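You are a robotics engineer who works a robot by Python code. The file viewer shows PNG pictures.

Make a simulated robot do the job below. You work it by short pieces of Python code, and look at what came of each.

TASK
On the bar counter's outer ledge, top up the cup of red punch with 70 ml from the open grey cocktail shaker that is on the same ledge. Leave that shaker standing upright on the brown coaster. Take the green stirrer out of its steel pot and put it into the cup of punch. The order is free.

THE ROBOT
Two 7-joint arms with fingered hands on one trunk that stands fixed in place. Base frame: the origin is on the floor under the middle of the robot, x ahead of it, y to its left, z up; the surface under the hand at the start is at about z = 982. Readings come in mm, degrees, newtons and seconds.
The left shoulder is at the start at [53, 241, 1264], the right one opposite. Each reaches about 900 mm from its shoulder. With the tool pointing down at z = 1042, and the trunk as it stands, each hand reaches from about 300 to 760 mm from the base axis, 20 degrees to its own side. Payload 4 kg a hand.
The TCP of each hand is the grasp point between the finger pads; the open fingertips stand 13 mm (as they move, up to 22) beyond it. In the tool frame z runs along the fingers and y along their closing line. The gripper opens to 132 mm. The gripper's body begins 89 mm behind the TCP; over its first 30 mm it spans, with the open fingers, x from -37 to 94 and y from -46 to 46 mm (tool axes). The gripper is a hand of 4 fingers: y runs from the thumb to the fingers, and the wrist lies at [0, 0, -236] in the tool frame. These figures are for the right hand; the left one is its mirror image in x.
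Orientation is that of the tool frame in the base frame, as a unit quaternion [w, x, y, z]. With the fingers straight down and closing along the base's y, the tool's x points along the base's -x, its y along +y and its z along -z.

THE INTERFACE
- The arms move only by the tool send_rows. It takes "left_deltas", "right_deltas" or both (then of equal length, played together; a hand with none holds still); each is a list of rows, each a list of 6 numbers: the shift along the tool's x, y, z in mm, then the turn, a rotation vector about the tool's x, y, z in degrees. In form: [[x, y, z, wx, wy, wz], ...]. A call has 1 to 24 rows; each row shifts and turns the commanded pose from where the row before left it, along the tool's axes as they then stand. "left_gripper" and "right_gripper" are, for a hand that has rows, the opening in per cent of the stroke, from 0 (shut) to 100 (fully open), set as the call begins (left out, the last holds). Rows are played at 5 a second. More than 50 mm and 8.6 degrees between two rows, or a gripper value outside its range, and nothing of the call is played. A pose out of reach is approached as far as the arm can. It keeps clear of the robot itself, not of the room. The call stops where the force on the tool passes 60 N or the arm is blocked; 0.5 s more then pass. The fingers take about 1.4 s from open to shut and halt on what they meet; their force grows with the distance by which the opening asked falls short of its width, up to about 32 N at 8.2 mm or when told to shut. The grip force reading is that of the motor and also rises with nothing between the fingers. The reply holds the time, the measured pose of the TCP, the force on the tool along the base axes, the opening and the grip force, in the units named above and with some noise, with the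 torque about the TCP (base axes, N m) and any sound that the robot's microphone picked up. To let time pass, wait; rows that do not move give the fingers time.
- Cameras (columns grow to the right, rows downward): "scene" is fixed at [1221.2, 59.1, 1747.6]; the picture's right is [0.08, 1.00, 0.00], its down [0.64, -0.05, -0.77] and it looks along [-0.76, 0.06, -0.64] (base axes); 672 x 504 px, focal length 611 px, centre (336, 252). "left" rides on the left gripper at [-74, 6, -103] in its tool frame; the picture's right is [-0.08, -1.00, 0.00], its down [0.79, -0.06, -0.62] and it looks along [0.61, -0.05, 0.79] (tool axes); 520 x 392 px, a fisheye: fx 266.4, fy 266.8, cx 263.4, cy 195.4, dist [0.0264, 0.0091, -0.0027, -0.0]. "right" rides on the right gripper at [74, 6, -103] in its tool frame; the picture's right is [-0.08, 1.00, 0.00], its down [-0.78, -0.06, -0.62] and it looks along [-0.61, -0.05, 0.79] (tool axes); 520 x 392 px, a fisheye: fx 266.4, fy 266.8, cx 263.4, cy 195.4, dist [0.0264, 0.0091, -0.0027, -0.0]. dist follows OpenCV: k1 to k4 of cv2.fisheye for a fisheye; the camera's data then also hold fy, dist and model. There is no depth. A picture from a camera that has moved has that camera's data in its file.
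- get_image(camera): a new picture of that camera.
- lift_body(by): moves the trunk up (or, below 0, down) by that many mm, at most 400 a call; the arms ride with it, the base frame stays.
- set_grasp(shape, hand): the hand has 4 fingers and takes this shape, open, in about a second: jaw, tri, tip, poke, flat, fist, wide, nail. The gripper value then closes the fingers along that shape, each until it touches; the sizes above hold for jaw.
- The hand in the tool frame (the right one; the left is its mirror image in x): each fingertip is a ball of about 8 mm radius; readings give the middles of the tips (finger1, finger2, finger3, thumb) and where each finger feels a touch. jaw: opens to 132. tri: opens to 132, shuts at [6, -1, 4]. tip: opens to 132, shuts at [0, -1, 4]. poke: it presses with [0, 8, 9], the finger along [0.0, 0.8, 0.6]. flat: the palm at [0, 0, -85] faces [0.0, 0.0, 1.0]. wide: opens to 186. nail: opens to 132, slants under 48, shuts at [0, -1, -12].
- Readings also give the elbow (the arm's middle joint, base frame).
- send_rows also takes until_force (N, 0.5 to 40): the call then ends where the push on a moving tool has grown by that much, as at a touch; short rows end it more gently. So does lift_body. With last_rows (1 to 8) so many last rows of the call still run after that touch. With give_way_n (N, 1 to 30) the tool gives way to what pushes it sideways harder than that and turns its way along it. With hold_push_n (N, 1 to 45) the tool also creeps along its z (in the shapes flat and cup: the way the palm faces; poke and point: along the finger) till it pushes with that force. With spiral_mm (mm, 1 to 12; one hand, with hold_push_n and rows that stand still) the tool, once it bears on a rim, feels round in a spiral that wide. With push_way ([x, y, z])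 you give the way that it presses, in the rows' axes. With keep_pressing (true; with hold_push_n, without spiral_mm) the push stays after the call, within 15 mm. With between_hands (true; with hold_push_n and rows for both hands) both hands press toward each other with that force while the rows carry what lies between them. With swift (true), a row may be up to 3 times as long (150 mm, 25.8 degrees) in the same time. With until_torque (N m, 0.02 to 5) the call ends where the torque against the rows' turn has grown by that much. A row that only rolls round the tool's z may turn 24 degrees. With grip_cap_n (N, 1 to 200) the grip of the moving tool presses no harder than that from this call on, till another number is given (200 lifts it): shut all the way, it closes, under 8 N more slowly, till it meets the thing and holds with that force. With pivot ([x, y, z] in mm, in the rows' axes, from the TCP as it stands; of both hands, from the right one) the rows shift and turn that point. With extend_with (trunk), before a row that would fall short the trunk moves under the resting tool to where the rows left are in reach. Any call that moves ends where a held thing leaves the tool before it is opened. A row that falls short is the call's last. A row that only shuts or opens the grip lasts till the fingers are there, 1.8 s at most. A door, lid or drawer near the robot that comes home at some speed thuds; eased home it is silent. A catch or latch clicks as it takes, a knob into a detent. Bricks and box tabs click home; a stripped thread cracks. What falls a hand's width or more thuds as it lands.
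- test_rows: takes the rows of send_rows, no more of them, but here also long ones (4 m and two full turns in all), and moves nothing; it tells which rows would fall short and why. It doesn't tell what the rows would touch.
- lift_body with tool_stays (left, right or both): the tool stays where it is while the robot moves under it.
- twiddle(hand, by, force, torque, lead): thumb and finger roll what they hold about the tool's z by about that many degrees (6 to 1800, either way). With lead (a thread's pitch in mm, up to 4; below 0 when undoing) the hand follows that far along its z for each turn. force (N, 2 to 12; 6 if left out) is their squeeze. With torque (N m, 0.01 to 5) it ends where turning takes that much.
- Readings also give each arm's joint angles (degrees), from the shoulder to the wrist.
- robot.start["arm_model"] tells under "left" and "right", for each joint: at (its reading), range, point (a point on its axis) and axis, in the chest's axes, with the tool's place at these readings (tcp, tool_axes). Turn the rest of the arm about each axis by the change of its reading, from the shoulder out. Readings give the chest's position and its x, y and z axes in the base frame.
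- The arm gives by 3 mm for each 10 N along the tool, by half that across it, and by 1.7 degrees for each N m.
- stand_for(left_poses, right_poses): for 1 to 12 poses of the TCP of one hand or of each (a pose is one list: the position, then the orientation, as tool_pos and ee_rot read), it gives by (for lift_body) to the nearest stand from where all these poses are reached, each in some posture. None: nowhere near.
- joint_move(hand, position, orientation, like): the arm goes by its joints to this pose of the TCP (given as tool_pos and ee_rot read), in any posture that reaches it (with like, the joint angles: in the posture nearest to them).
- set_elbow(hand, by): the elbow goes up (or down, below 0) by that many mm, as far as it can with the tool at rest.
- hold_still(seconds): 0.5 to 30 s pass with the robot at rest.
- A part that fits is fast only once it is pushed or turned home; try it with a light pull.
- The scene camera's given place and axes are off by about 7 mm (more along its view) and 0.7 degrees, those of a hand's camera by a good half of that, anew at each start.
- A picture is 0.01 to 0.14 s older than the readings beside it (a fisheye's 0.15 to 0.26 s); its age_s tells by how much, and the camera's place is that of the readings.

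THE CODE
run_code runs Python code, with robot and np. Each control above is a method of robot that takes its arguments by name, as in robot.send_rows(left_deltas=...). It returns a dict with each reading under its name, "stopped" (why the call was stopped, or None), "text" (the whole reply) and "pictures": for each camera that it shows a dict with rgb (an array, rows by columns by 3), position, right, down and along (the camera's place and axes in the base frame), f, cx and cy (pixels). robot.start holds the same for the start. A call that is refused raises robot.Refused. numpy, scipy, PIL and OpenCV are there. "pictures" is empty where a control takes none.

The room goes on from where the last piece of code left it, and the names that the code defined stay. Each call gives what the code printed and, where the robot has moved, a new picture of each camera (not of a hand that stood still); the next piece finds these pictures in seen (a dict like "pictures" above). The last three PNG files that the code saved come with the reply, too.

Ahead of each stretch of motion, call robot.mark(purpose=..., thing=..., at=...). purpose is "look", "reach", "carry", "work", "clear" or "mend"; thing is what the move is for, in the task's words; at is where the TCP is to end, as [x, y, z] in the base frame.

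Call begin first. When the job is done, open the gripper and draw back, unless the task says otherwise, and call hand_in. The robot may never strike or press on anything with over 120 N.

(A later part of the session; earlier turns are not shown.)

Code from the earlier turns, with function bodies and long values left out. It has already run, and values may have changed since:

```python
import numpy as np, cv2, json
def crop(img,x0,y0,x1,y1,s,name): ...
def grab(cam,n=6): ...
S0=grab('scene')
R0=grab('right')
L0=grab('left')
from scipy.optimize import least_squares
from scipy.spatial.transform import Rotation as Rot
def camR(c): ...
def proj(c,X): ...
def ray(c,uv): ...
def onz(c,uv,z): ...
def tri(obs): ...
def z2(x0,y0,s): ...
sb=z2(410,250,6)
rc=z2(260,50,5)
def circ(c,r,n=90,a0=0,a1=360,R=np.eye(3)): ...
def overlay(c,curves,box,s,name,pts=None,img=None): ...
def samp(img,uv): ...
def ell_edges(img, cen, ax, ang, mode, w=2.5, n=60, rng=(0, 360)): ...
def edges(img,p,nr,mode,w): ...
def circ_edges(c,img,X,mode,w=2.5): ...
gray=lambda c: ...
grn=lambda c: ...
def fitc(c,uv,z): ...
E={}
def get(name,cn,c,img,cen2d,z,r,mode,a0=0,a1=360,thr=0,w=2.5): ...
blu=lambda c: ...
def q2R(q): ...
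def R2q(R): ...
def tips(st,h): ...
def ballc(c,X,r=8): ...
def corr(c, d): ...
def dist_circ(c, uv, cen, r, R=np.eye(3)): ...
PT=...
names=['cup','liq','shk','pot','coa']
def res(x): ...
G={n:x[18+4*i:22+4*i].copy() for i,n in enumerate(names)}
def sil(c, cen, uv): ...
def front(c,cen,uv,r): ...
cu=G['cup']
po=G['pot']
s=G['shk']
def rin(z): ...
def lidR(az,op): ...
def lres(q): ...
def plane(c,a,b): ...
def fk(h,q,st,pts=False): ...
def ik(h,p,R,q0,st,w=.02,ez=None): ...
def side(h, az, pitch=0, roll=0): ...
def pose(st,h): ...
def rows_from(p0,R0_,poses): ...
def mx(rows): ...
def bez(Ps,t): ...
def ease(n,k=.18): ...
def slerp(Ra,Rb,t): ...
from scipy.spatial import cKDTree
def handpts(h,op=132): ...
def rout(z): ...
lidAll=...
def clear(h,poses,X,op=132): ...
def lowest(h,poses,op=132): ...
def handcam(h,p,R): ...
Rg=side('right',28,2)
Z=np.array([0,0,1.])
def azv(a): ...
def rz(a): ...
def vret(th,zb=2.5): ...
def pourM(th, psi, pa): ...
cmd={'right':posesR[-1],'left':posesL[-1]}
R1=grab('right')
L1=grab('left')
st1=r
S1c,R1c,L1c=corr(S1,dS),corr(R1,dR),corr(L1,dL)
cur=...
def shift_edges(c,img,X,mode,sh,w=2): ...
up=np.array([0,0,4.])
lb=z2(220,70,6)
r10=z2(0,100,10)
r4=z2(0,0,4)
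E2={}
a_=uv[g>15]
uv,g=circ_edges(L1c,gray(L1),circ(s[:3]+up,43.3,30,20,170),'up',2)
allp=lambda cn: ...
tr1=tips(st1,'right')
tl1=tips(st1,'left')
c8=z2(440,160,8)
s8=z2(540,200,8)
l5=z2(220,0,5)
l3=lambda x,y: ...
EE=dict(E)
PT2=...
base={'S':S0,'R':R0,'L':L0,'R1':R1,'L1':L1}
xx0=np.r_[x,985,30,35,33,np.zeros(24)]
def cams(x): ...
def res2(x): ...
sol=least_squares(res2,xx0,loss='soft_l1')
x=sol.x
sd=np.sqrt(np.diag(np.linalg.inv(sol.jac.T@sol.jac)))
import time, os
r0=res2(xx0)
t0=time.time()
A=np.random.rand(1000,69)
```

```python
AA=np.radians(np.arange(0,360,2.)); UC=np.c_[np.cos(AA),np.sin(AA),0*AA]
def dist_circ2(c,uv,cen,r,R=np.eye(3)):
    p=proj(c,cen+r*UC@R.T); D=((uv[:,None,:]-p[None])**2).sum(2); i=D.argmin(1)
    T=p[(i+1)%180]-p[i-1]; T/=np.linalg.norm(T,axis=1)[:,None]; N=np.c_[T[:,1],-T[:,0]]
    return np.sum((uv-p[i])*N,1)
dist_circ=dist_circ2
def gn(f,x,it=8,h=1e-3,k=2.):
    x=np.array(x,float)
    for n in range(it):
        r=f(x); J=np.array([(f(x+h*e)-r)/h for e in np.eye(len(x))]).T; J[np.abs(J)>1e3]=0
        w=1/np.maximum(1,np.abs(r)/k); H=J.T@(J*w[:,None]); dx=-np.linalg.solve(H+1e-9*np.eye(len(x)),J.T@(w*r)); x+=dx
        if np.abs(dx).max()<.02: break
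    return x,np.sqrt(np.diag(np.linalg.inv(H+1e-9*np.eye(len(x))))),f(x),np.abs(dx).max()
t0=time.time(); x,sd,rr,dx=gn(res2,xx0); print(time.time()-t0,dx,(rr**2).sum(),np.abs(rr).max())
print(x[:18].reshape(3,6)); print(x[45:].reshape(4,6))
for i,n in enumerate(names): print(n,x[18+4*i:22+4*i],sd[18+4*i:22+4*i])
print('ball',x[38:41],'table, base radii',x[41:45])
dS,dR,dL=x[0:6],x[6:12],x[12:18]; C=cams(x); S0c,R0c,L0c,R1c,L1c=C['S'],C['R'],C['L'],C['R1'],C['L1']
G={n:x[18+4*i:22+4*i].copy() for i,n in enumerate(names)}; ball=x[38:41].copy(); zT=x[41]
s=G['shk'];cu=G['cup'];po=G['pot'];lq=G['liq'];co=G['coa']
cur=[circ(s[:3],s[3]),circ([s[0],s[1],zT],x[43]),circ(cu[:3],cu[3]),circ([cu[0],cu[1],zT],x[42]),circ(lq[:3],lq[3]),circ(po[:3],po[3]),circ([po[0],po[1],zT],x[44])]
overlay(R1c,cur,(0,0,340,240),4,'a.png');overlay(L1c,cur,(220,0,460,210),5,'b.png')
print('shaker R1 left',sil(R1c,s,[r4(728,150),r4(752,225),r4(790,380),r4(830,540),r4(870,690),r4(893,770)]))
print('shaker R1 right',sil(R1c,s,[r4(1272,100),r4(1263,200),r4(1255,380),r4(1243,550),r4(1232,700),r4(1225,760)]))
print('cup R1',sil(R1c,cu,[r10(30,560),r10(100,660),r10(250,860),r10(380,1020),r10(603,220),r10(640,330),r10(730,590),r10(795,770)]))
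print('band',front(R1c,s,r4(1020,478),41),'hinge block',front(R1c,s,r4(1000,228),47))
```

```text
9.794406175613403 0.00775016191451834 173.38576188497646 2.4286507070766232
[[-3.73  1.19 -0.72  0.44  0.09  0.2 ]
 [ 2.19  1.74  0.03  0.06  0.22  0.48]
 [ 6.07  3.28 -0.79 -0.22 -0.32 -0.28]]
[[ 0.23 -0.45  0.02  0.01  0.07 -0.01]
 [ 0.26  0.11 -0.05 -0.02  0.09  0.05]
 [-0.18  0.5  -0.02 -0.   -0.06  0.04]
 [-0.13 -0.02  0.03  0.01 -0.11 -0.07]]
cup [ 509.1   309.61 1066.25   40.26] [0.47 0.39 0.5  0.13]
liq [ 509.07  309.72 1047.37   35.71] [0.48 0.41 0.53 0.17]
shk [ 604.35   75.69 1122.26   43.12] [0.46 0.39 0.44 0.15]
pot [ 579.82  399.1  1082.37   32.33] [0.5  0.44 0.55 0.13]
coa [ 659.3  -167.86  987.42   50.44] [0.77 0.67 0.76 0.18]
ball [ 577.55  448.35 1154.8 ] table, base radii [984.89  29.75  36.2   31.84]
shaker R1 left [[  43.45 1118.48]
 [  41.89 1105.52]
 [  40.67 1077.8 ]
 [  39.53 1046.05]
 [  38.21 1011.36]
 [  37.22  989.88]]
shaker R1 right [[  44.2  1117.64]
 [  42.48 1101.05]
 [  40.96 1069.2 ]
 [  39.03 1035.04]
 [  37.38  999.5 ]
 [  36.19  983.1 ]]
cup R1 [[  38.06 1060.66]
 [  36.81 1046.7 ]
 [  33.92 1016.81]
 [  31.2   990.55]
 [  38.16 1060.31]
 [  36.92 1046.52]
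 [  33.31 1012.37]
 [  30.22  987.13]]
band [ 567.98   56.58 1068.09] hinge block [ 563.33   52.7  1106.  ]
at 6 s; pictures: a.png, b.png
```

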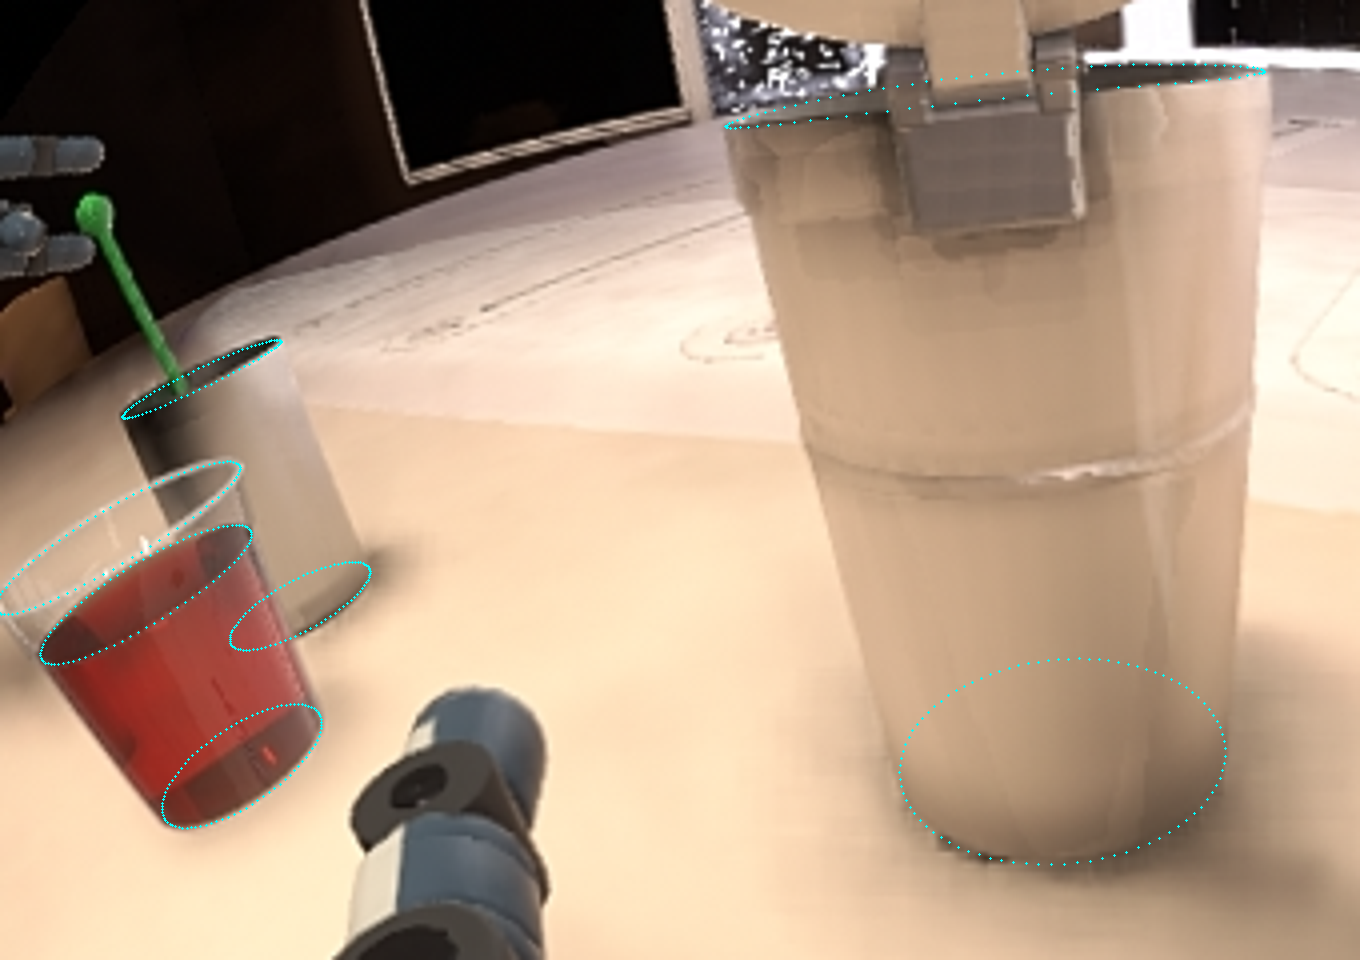

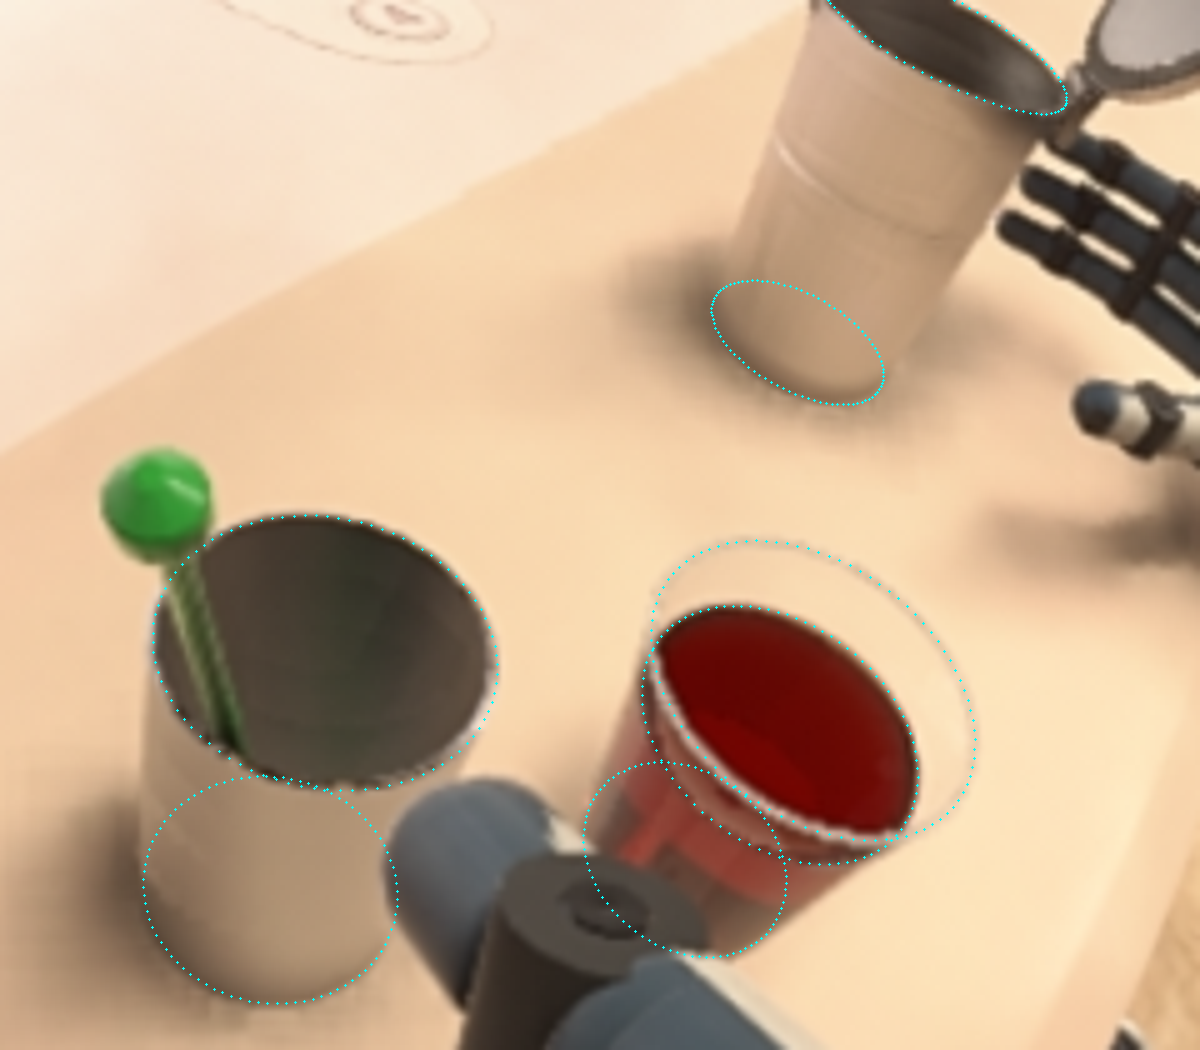

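```python
def go(h,poses,**kw):
    rows=rows_from(*cmd[h],poses); r=robot.send_rows(**{h+'_deltas':rows},**kw); cmd[h]=poses[-1]; return r
def brief(r,h):
    print('t',r['t'],'stopped',r['stopped'],'pos',r[h+'_tool_pos'],'F',r[h+'_wrist_force'],'M',r[h+'_moment'],'open',r[h+'_opening'],'grip',r[h+'_gripper_force'])
    p,R=pose(r,h); print('  err',(p-cmd[h][0]).round(1),np.degrees(Rot.from_matrix(R@cmd[h][1].T).as_rotvec()).round(2))
pg=np.array([s[0],s[1],1054.])+Rg[:,2]*10
robot.mark(purpose='reach',thing='grey cocktail shaker',at=[float(v) for v in pg])
p0=cmd['right'][0]
r=go('right',[(p0+(pg-p0)*t,Rg) for t in ease(7,.3)],right_gripper=88); brief(r,'right')
if r['stopped'] is None and np.linalg.norm(r['right_wrist_force'])<3:
    r=go('right',[(pg,Rg)],right_gripper=0); print(r['text'])
```

```text
t 8.1 stopped None pos [615.4, 81.3, 1054.1] F [0.1, -0.1, 0.9] M [0.05, 0.0, 0.0] open 115.1 grip 0.0
  err [2.2 0.9 0.4] [ 0.04 -0.15 -0.01]
t: 10.8
left_tool_pos: [536.8, 487.1, 1162.6]
left_ee_rot: [0.47, 0.347, 0.784, -0.211]
left_wrist_force: [0.3, -0.1, -0.3]
left_mean force: [-0.02, 0.11, -0.05]
left_moment: [-0.01, -0.02, 0.0]
left_opening: 41.0
left_gripper_force: 0.1
left_shape: tip
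left_fingertips: [[-23.1, 99.4, -9.3], [0.4, 27.8, 4.5], [22.6, 98.8, -9.1], [0.5, -30.9, 4.0]]
left_joint angles: [154.4, 46.5, -27.8, 84.7, 45.6, -64.0, -32.5]
left_elbow: [179.8, 499.3, 1456.3]
right_tool_pos: [615.2, 81.7, 1054.2]
right_ee_rot: [-0.168, 0.697, 0.175, 0.674]
right_wrist_force: [0.2, 2.1, -0.9]
right_mean force: [0.29, 0.07, -0.01]
right_moment: [0.01, 0.02, -0.01]
right_opening: 66.7
right_gripper_force: 32.1
right_shape: jaw
right_fingertips: [[22.8, 42.6, 5.7], [-0.1, 42.6, 5.5], [-23.4, 40.5, 5.1], [-0.2, -43.0, 2.6]]
right_touch: [[23.0, 38.3, 3.6], [0.1, 37.9, 3.9], [-22.8, 35.7, 3.8], [0.4, -38.2, -4.7]]
right_joint angles: [77.1, 18.8, 70.9, 103.1, -27.0, 62.7, 20.6]
right_elbow: [373.0, -323.8, 1173.9]
right joints allow a turn about the tool's z of: [250.0, -160.0]
trunk travel left (down, up): [-275.0, 76.0]
chest position: [32.8, -0.4, 1263.6]
chest axes: [[0.9999, 0.0, -0.0131], [0.0, 1.0, -0.0002], [0.0131, 0.0002, 0.9999]]
at 11 s; pictures: scene, right
```

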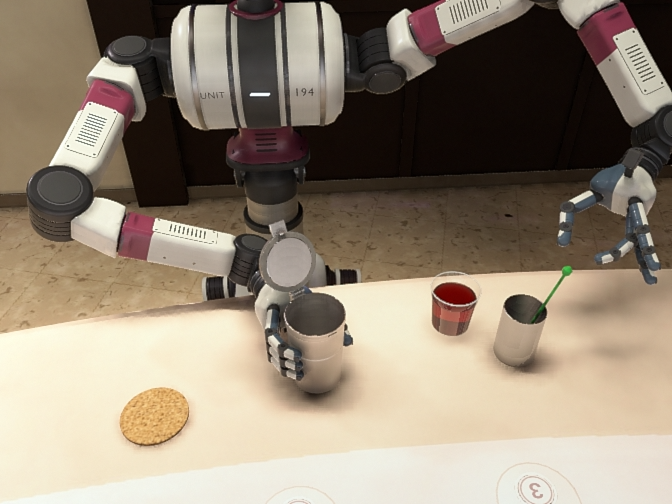

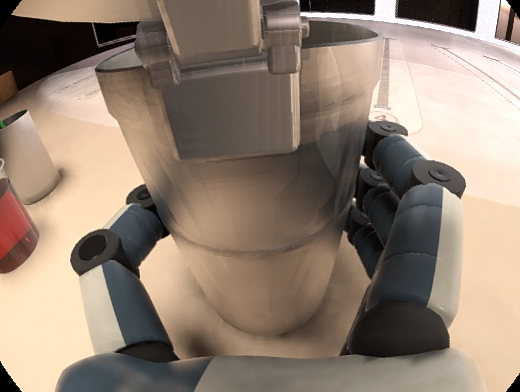

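```python
st2=r
S2=grab('scene');R2=grab('right');L2=grab('left')
S2c,R2c=corr(S2,dS),corr(R2,dR)
uv,g=circ_edges(S2c,gray(S2),circ(s[:3],s[3],60),'up',2); uv=uv[g>20]; print(fitc(S2c,uv,s[2]))
uv0,g=circ_edges(S0c,gray(S0),circ(s[:3],s[3],60),'up',2); uv0=uv0[g>20]; print(fitc(S0c,uv0,s[2]))
def rout(z): return 36.3+(43.5-36.3)*(z-zT)/137.4
overlay(R2c,[circ(s[:3],s[3]),circ([s[0],s[1],zT],36.2),circ([s[0],s[1],1068],41.2)],(60,0,460,392),3,'a.png')
crop(S2['rgb'],240,210,380,410,5,'b.png')
print(L2['position'],L1['position'])
```

```text
(array([602.65,  76.21,  42.92]), np.float64(0.5056666665545669))
(array([603.93,  75.7 ,  43.21]), np.float64(0.5322919260906819))
[ 503.   534.9 1276.7] [ 503.   534.4 1276.9]
at 11 s; pictures: a.png, b.png
```

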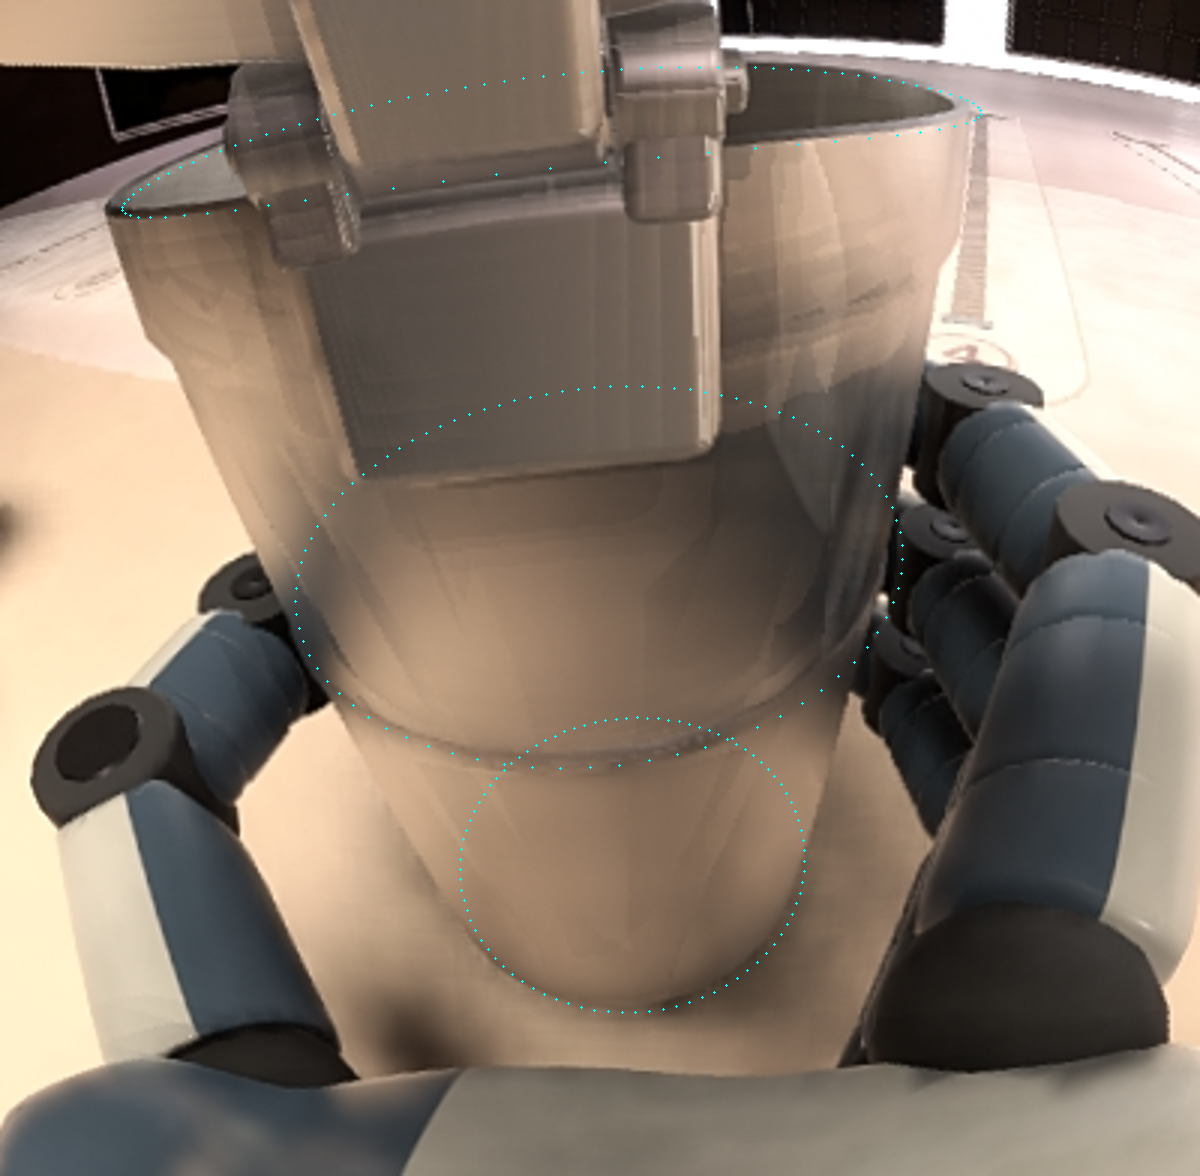

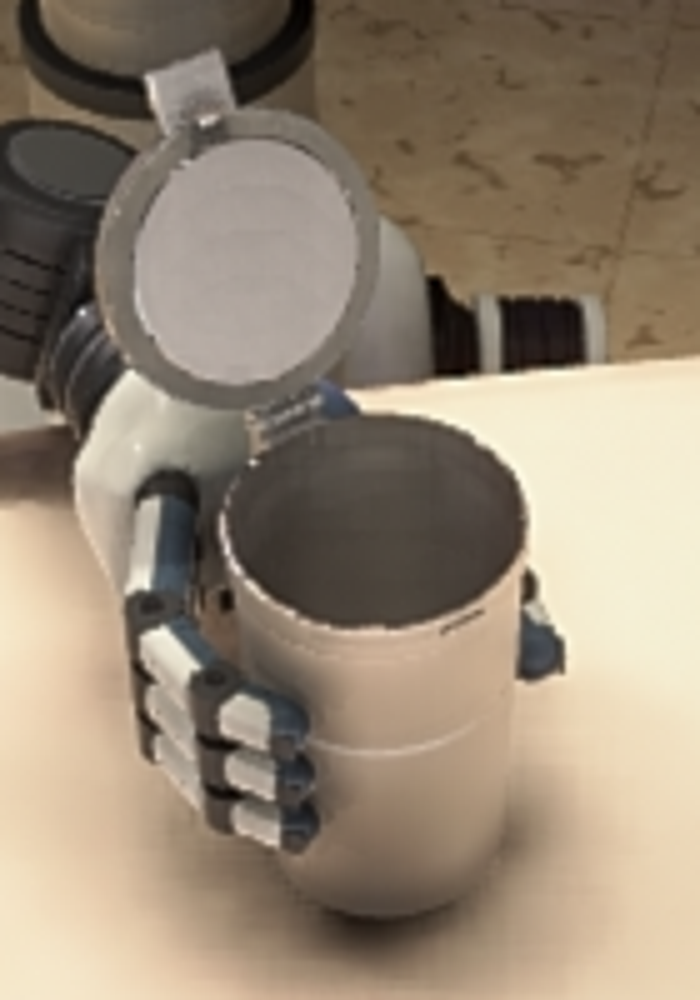

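```python
pm,Rm=pose(st2,'right'); dp_cmd=cmd['right'][0]-pm
base0=np.array([603.8,76.0,zT]); Hs=137.4; pa=121; psi=-5
lip0=base0+Z*Hs+azv(pa)*43.0
shk0=np.vstack([circ([base0[0],base0[1],z],rout(z)+.5,90) for z in np.linspace(zT,zT+Hs,50)])
lid0=lidAll+[-1,0,1.3]
cupX=np.vstack([circ([cu[0],cu[1],z],30+(z-zT)*.105,120) for z in np.linspace(zT,1064,20)]+[circ([cu[0],cu[1],1067],41.3,240),circ([cu[0],cu[1],1067.3],40,240)])
def shpose(L,th,ps):
    M=pourM(th,ps,pa); return (L+M@(pm-lip0)+dp_cmd, M@Rg),M
def lipat(short,h): return np.array([cu[0],cu[1],1067.3+h])-azv(pa+psi)*short
Tc=cKDTree(cupX)
def chk(L,th,ps):
    (p,R),M=shpose(L,th,ps); X=L+(np.vstack([shk0,lid0])-lip0)@M.T
    return [round(float(v),1) for v in (th,Tc.query(X)[0].min(),X[:,2].min()-zT,clear('right',[(p,R)],cupX,68)[0],lowest('right',[(p,R)],68)[0]-zT)]
def liph(th): return float(np.interp(th,[50,58,64,69,76,82],[34,28,23,19,15.5,13]))
def lips(th): return float(np.interp(th,[50,58,64,69,76,82],[20,14,10,8,8,8]))
for th in (58,64,69,72,76,80): print(chk(lipat(lips(th),liph(th)),th,psi))
La=lipat(lips(58),liph(58)); (pA,RA),MA=shpose(La,58,psi)
pg_=cmd['right'][0]; posesC=[]
for t in ease(18,.25):
    u=np.clip((t-.12)/.88,0,1); th=58*(u*u*(3-2*u)*.5+.5*u*u); ps=psi*t
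    M=pourM(th,ps,pa); p=bez([pg_,pg_+[0,0,62],pA-azv(pa+psi)*60+[0,0,22],pA],t)
    L=p-dp_cmd-M@(pm-lip0); posesC.append((p,M@Rg)); print(p.round(),chk(L,th,ps))
rows=rows_from(*cmd['right'],posesC); print(mx(rows))
ext=rows_from(*posesC[-1],[shpose(lipat(lips(t),liph(t)),t,psi)[0] for t in (64,70,76,80)])
print(robot.test_rows(right_deltas=rows+ext)['text'])
```

```text
[58.0, 10.6, 42.9, 17.9, 50.1]
[64.0, 8.3, 50.8, 17.2, 52.8]
[69.0, 7.2, 58.0, 17.3, 55.5]
[72.0, 7.6, 63.4, 18.2, 58.2]
[76.0, 8.2, 70.7, 19.3, 61.9]
[80.0, 8.8, 78.5, 20.3, 66.0]
[ 613.   80. 1056.] [0.0, 169.5, 2.0, 153.7, 34.3]
[ 613.   81. 1060.] [0.0, 169.4, 6.4, 153.1, 38.6]
[ 613.   82. 1067.] [0.0, 168.4, 13.1, 151.7, 45.4]
[ 612.   85. 1075.] [0.0, 165.6, 21.7, 148.7, 53.9]
[ 610.   91. 1085.] [1.1, 159.7, 30.4, 143.0, 62.7]
[ 607.  100. 1092.] [3.5, 151.9, 36.6, 135.3, 68.9]
[ 604.  110. 1099.] [7.1, 142.4, 40.8, 125.7, 72.9]
[ 601.  121. 1103.] [11.6, 131.1, 43.3, 114.5, 74.9]
[ 597.  134. 1106.] [17.0, 118.1, 44.7, 102.0, 75.3]
[ 592.  148. 1108.] [22.9, 103.4, 45.2, 88.8, 74.3]
[ 587.  162. 1109.] [29.1, 87.5, 45.3, 75.2, 72.3]
[ 582.  177. 1108.] [35.5, 70.7, 45.3, 61.6, 69.2]
[ 576.  191. 1106.] [41.9, 53.7, 45.0, 48.4, 64.7]
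[ 571.  205. 1103.] [48.1, 37.3, 44.6, 36.0, 59.8]
[ 566.  215. 1101.] [52.6, 25.3, 44.1, 27.3, 55.8]
[ 563.  223. 1098.] [55.6, 17.2, 43.5, 21.9, 52.8]
[ 561.  227. 1097.] [57.3, 12.6, 43.1, 19.1, 50.9]
[ 560.  228. 1096.] [58.0, 10.6, 42.9, 17.9, 50.1]
(np.float64(15.5), np.float64(6.4))
every row is in reach
right fingertips at the last pose, as now bent (base frame): [[552.0, 255.0, 1158.0], [561.0, 234.0, 1153.0], [570.0, 214.0, 1148.0], [557.0, 249.0, 1069.0]]
at 11 s; pictures: scene
```

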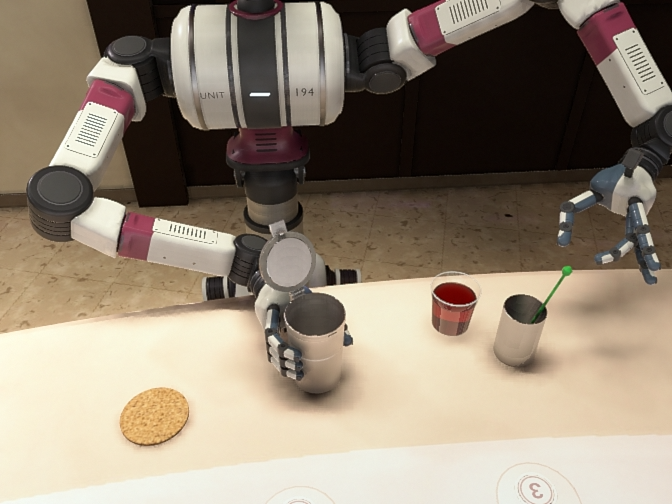

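```python
robot.mark(purpose='carry',thing='grey cocktail shaker to the cup of punch',at=[float(v) for v in pA])
r=go('right',posesC); brief(r,'right'); print(r['pictures'].keys())
r=robot.hold_still(seconds=2); print(r['text']); st3=r
S3=grab('scene');R3=grab('right');L3=grab('left')
S3c,R3c,L3c=corr(S3,dS),corr(R3,dR),corr(L3,dL)
def shkpose(st):
    p,R=pose(st,'right'); M=R@Rm.T; return (lambda X:p+(np.atleast_2d(X)-pm)@M.T),M
T3,M3=shkpose(st3); rim0=circ(base0+Z*Hs,43.0,90)
print('lip',T3(lip0),La,'tilt',np.degrees(np.arccos(M3[2,2])))
cur=[T3(rim0),T3(circ(base0,36.2)),circ(cu[:3],cu[3]),circ(lq[:3],lq[3])]
overlay(L3c,cur,(300,10,480,190),6,'a.png');overlay(S3c,cur,(350,190,530,350),6,'b.png');overlay(R3c,cur,(0,0,520,392),2,'c.png')
```

```text
t 14.7 stopped None pos [561.8, 229.3, 1095.5] F [0.1, -0.1, -4.0] M [0.09, -0.14, 0.0] open 50.2 grip 31.9
  err [ 1.6  0.9 -0.5] [-0.05  0.07  0.06]
dict_keys([])
t: 16.7
left_tool_pos: [537.0, 487.1, 1162.5]
left_ee_rot: [0.47, 0.347, 0.784, -0.211]
left_wrist_force: [0.4, 0.5, 0.2]
left_mean force: [-0.02, 0.22, -0.03]
left_moment: [-0.01, -0.03, 0.0]
left_opening: 41.0
left_gripper_force: 0.0
left_shape: tip
left_fingertips: [[-23.1, 99.4, -9.3], [0.4, 27.8, 4.5], [22.6, 98.8, -9.1], [0.5, -30.9, 4.0]]
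left_joint angles: [154.5, 46.4, -27.8, 84.7, 45.6, -64.0, -32.4]
left_elbow: [175.9, 498.7, 1451.6]
right_tool_pos: [562.0, 229.2, 1095.5]
right_ee_rot: [0.215, 0.533, 0.452, 0.682]
right_wrist_force: [-1.1, 0.2, -4.6]
right_mean force: [0.12, 0.05, -4.11]
right_moment: [0.11, -0.15, 0.0]
right_opening: 50.2
right_gripper_force: 32.2
right_shape: jaw
right_fingertips: [[23.1, 32.9, 3.0], [0.3, 30.3, 3.6], [-23.1, 27.9, 4.1], [-0.5, -32.6, 0.8]]
right_touch: [[24.4, 43.5, -28.4], [0.7, 41.2, -25.1], [-22.6, 39.0, -23.0], [-0.2, -34.0, -18.5]]
right_joint angles: [90.8, -13.3, 60.2, 90.9, -5.9, 83.3, -27.5]
right_elbow: [381.0, -136.9, 1248.7]
trunk travel left (down, up): [-275.0, 76.0]
chest position: [34.4, 0.5, 1264.5]
chest axes: [[0.9999, 0.0, -0.0137], [0.0, 1.0, -0.0001], [0.0137, 0.0001, 0.9999]]
lip [[ 515.04  296.48 1094.61]] [ 515.24  297.02 1095.3 ] tilt 57.78162961325005
at 17 s; pictures: scene, right, a.png, b.png, c.png
```

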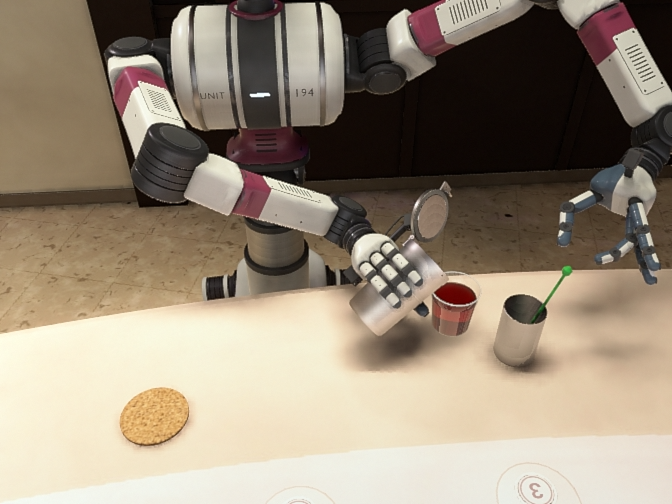

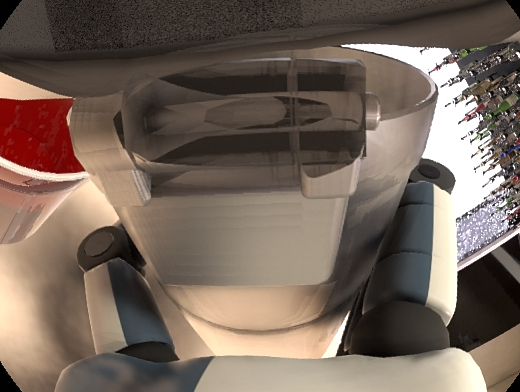

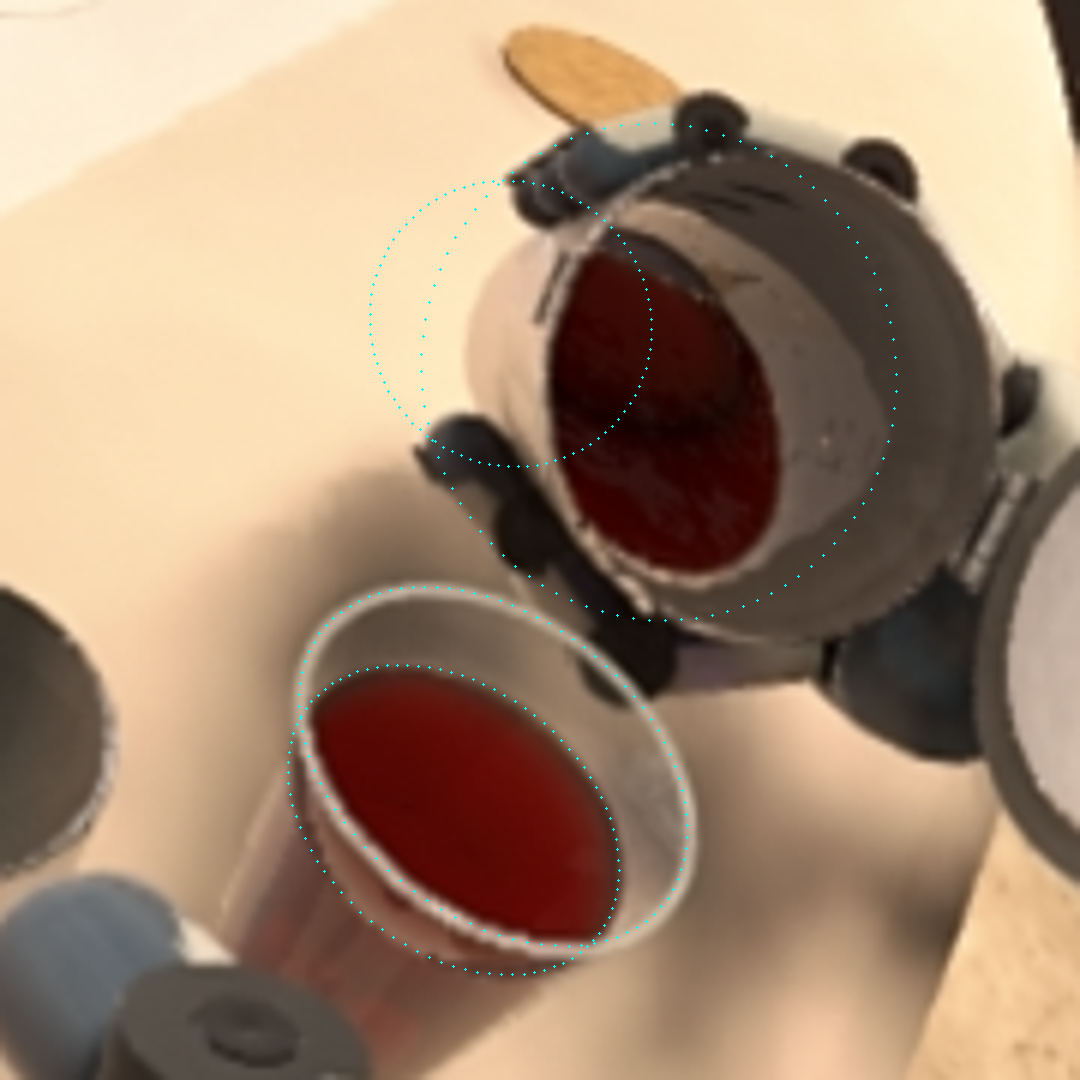

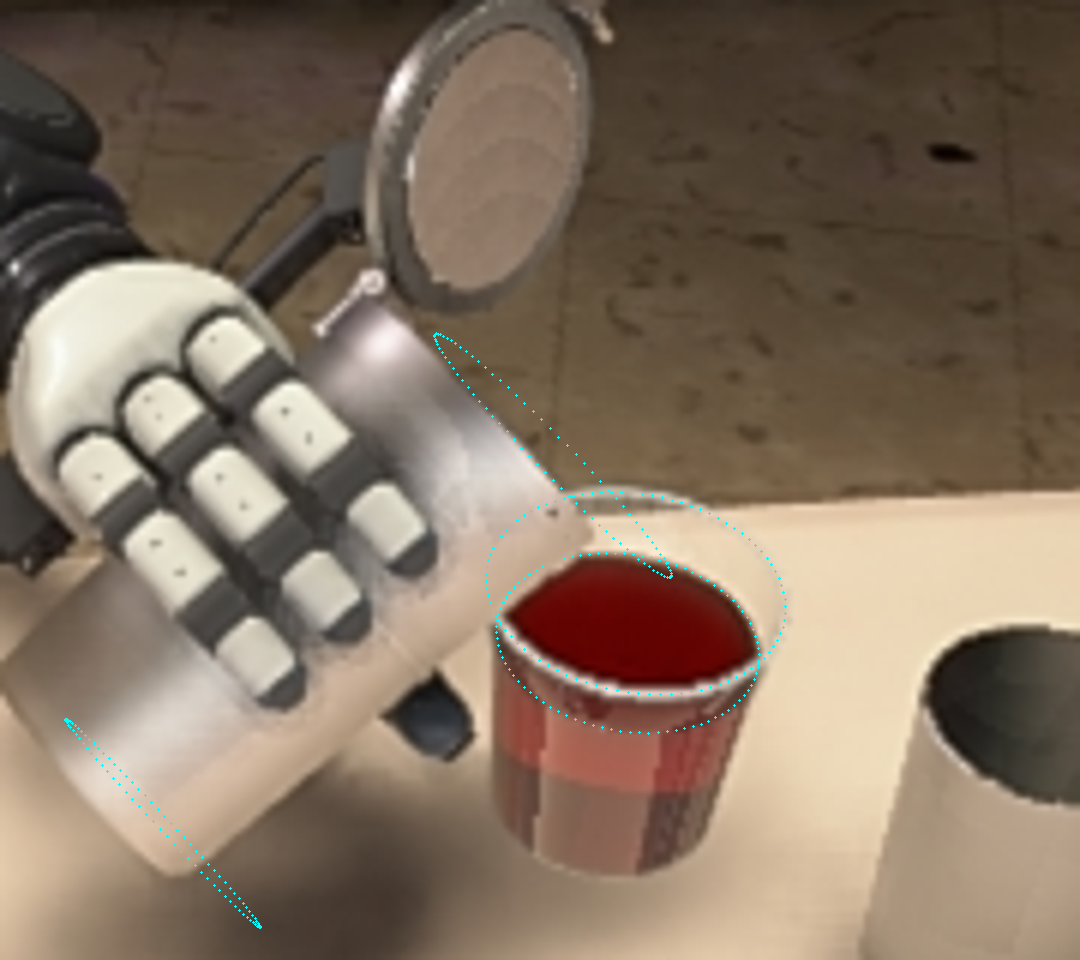

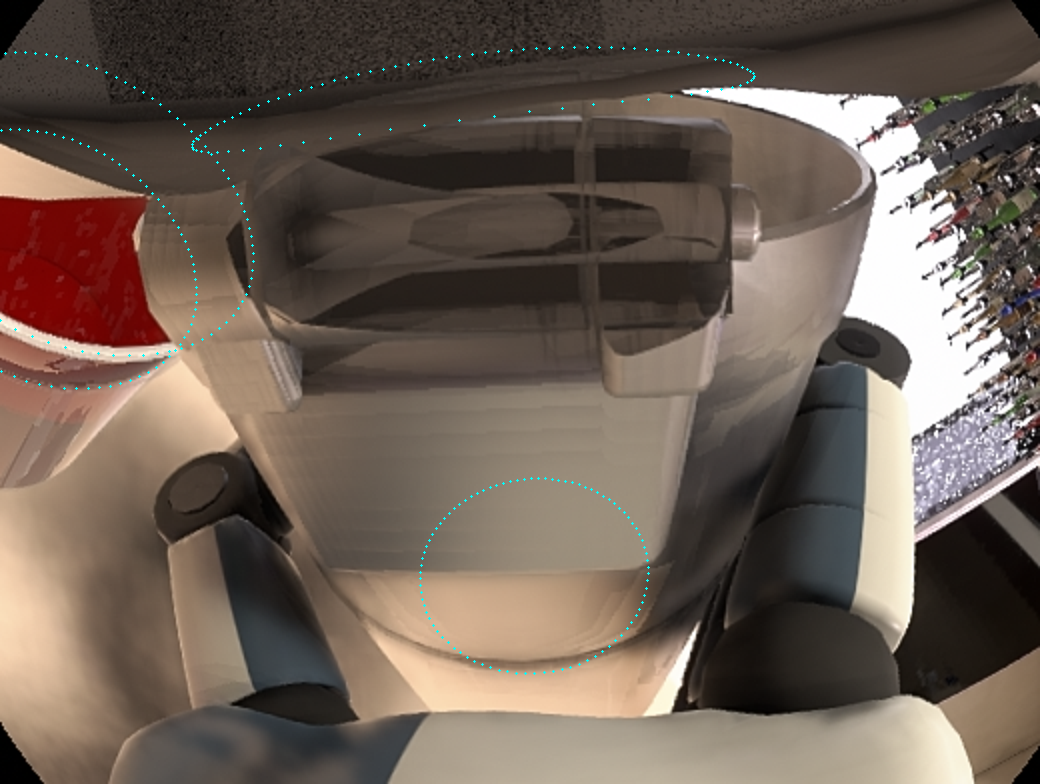

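```python
a6=z2(300,10,6); b6=z2(350,190,6); c2=z2(0,0,2)
rimL=np.array([a6(*p) for p in [(545,400),(548,340),(570,270),(610,215),(660,178),(720,152),(860,165),(930,220),(975,295),(997,380),(990,470),(950,560),(890,610),(830,637),(760,640),(690,622),(620,578),(575,520),(555,465)]])
baseL=np.array([a6(*p) for p in [(520,237),(485,275),(467,330),(472,385)]])
baseS=np.array([b6(*p) for p in [(3,668),(50,745),(110,825),(172,876)]])
rimS=np.array([b6(*p) for p in [(592,535),(560,488),(510,430),(450,365),(400,312)]])
rimR=np.array([c2(*p) for p in [(700,93),(770,108),(835,136),(872,178),(850,208),(800,230)]])
bandR=np.array([c2(*p) for p in [(385,632),(440,653),(510,662),(590,652),(655,628)]])
silS=np.array([b6(*p) for p in [(200,866),(300,785),(380,720),(470,640),(540,582),(40,620),(100,565),(320,340)]])
def shk_from(q):
    M=Rot.from_rotvec(np.radians(q[3:6])).as_matrix()@M3; c=T3(base0+Z*Hs)[0]+q[:3]; return c,M
def sil_res(cam,uv,c,ax):
    d=ray(cam,uv); n=np.cross(d,ax); nn=np.linalg.norm(n,axis=1); n/=nn[:,None]; w=c-cam['position']
    dist=np.abs(n@w); sz=np.sum(np.cross(w,d)*n,1)/nn
    return dist-rout(zT+Hs+sz),sz
def sres(q):
    c,M=shk_from(q); ax=M[:,2]
    return np.concatenate([dist_circ2(L3c,rimL,c,43.2,M)/.5,dist_circ2(L3c,baseL,c-ax*Hs,36.2,M)/.6,dist_circ2(S3c,baseS,c-ax*Hs,36.2,M)/.6,dist_circ2(S3c,rimS,c,43.6,M)/.6,
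        dist_circ2(R3c,rimR,c,43.2,M)/5,dist_circ2(R3c,bandR,c-ax*54.2,41,M)/5,sil_res(S3c,silS,c,ax)[0]/1.,[np.radians(q[3:6])@M3[:,2]*100]])
q,sd,rr,dx=gn(sres,[-18,-14,-3,0,0,0],it=15); print(q,sd,dx); print(rr.round(1))
cR,MR=shk_from(q); ax3=MR[:,2]; print('tilt',np.degrees(np.arccos(ax3[2])),'az',np.degrees(np.arctan2(ax3[1],ax3[0])))
p3,R3_=pose(st3,'right'); print('rim centre in tool',R3_.T@(cR-p3),'axis in tool',R3_.T@ax3,' before',Rm.T@(base0+Z*Hs-pm),Rm.T@Z)
cur=[circ(cR,43.2,R=MR),circ(cR-ax3*Hs,36.2,R=MR),circ(cR-ax3*54.2,41,R=MR)]
lidN=cR+(lid0-(base0+Z*Hs))@MR.T
overlay(L3c,cur+[lidN[-98:]],(340,10,520,190),6,'a.png');overlay(S3c,cur+[lidN[-98:]],(340,170,500,350),6,'b.png');overlay(R3c,cur,(0,0,520,392),2,'c.png')
```

```text
[-16.95 -15.54   1.68   0.87   1.41  -1.36] [0.16 0.24 0.22 0.34 0.48 0.35] 0.004827359931498905
[ 0.7  0.3 -0.3 -0.3  0.  -1.2 -2.9 -1.7 -0.1 -0.1 -0.4 -1.9 -1.  -1.4 -0.3 -0.2 -0.9 -0.9  0.3 -0.6 -0.4  0.2  0.8 -0.3 -0.9 -3.7 -2.4  0.5 -0.7 -0.3  0.2
  1.  -0.1 -0.   0.4  1.2  0.4 -0.2 -0.1  0.2  0.5  0.8  0.8  0.6  1.   1.2  0.2  0.2  0.8 -0.5 -0.9  0. ]
tilt 56.398027686030645 az 113.9877733564488
rim centre in tool [ 62.21   5.75 -36.65] axis in tool [ 1.    0.02 -0.  ]  before [ 67.62  -0.22 -15.05] [ 1.    0.   -0.03]
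at 17 s; pictures: a.png, b.png, c.png
```

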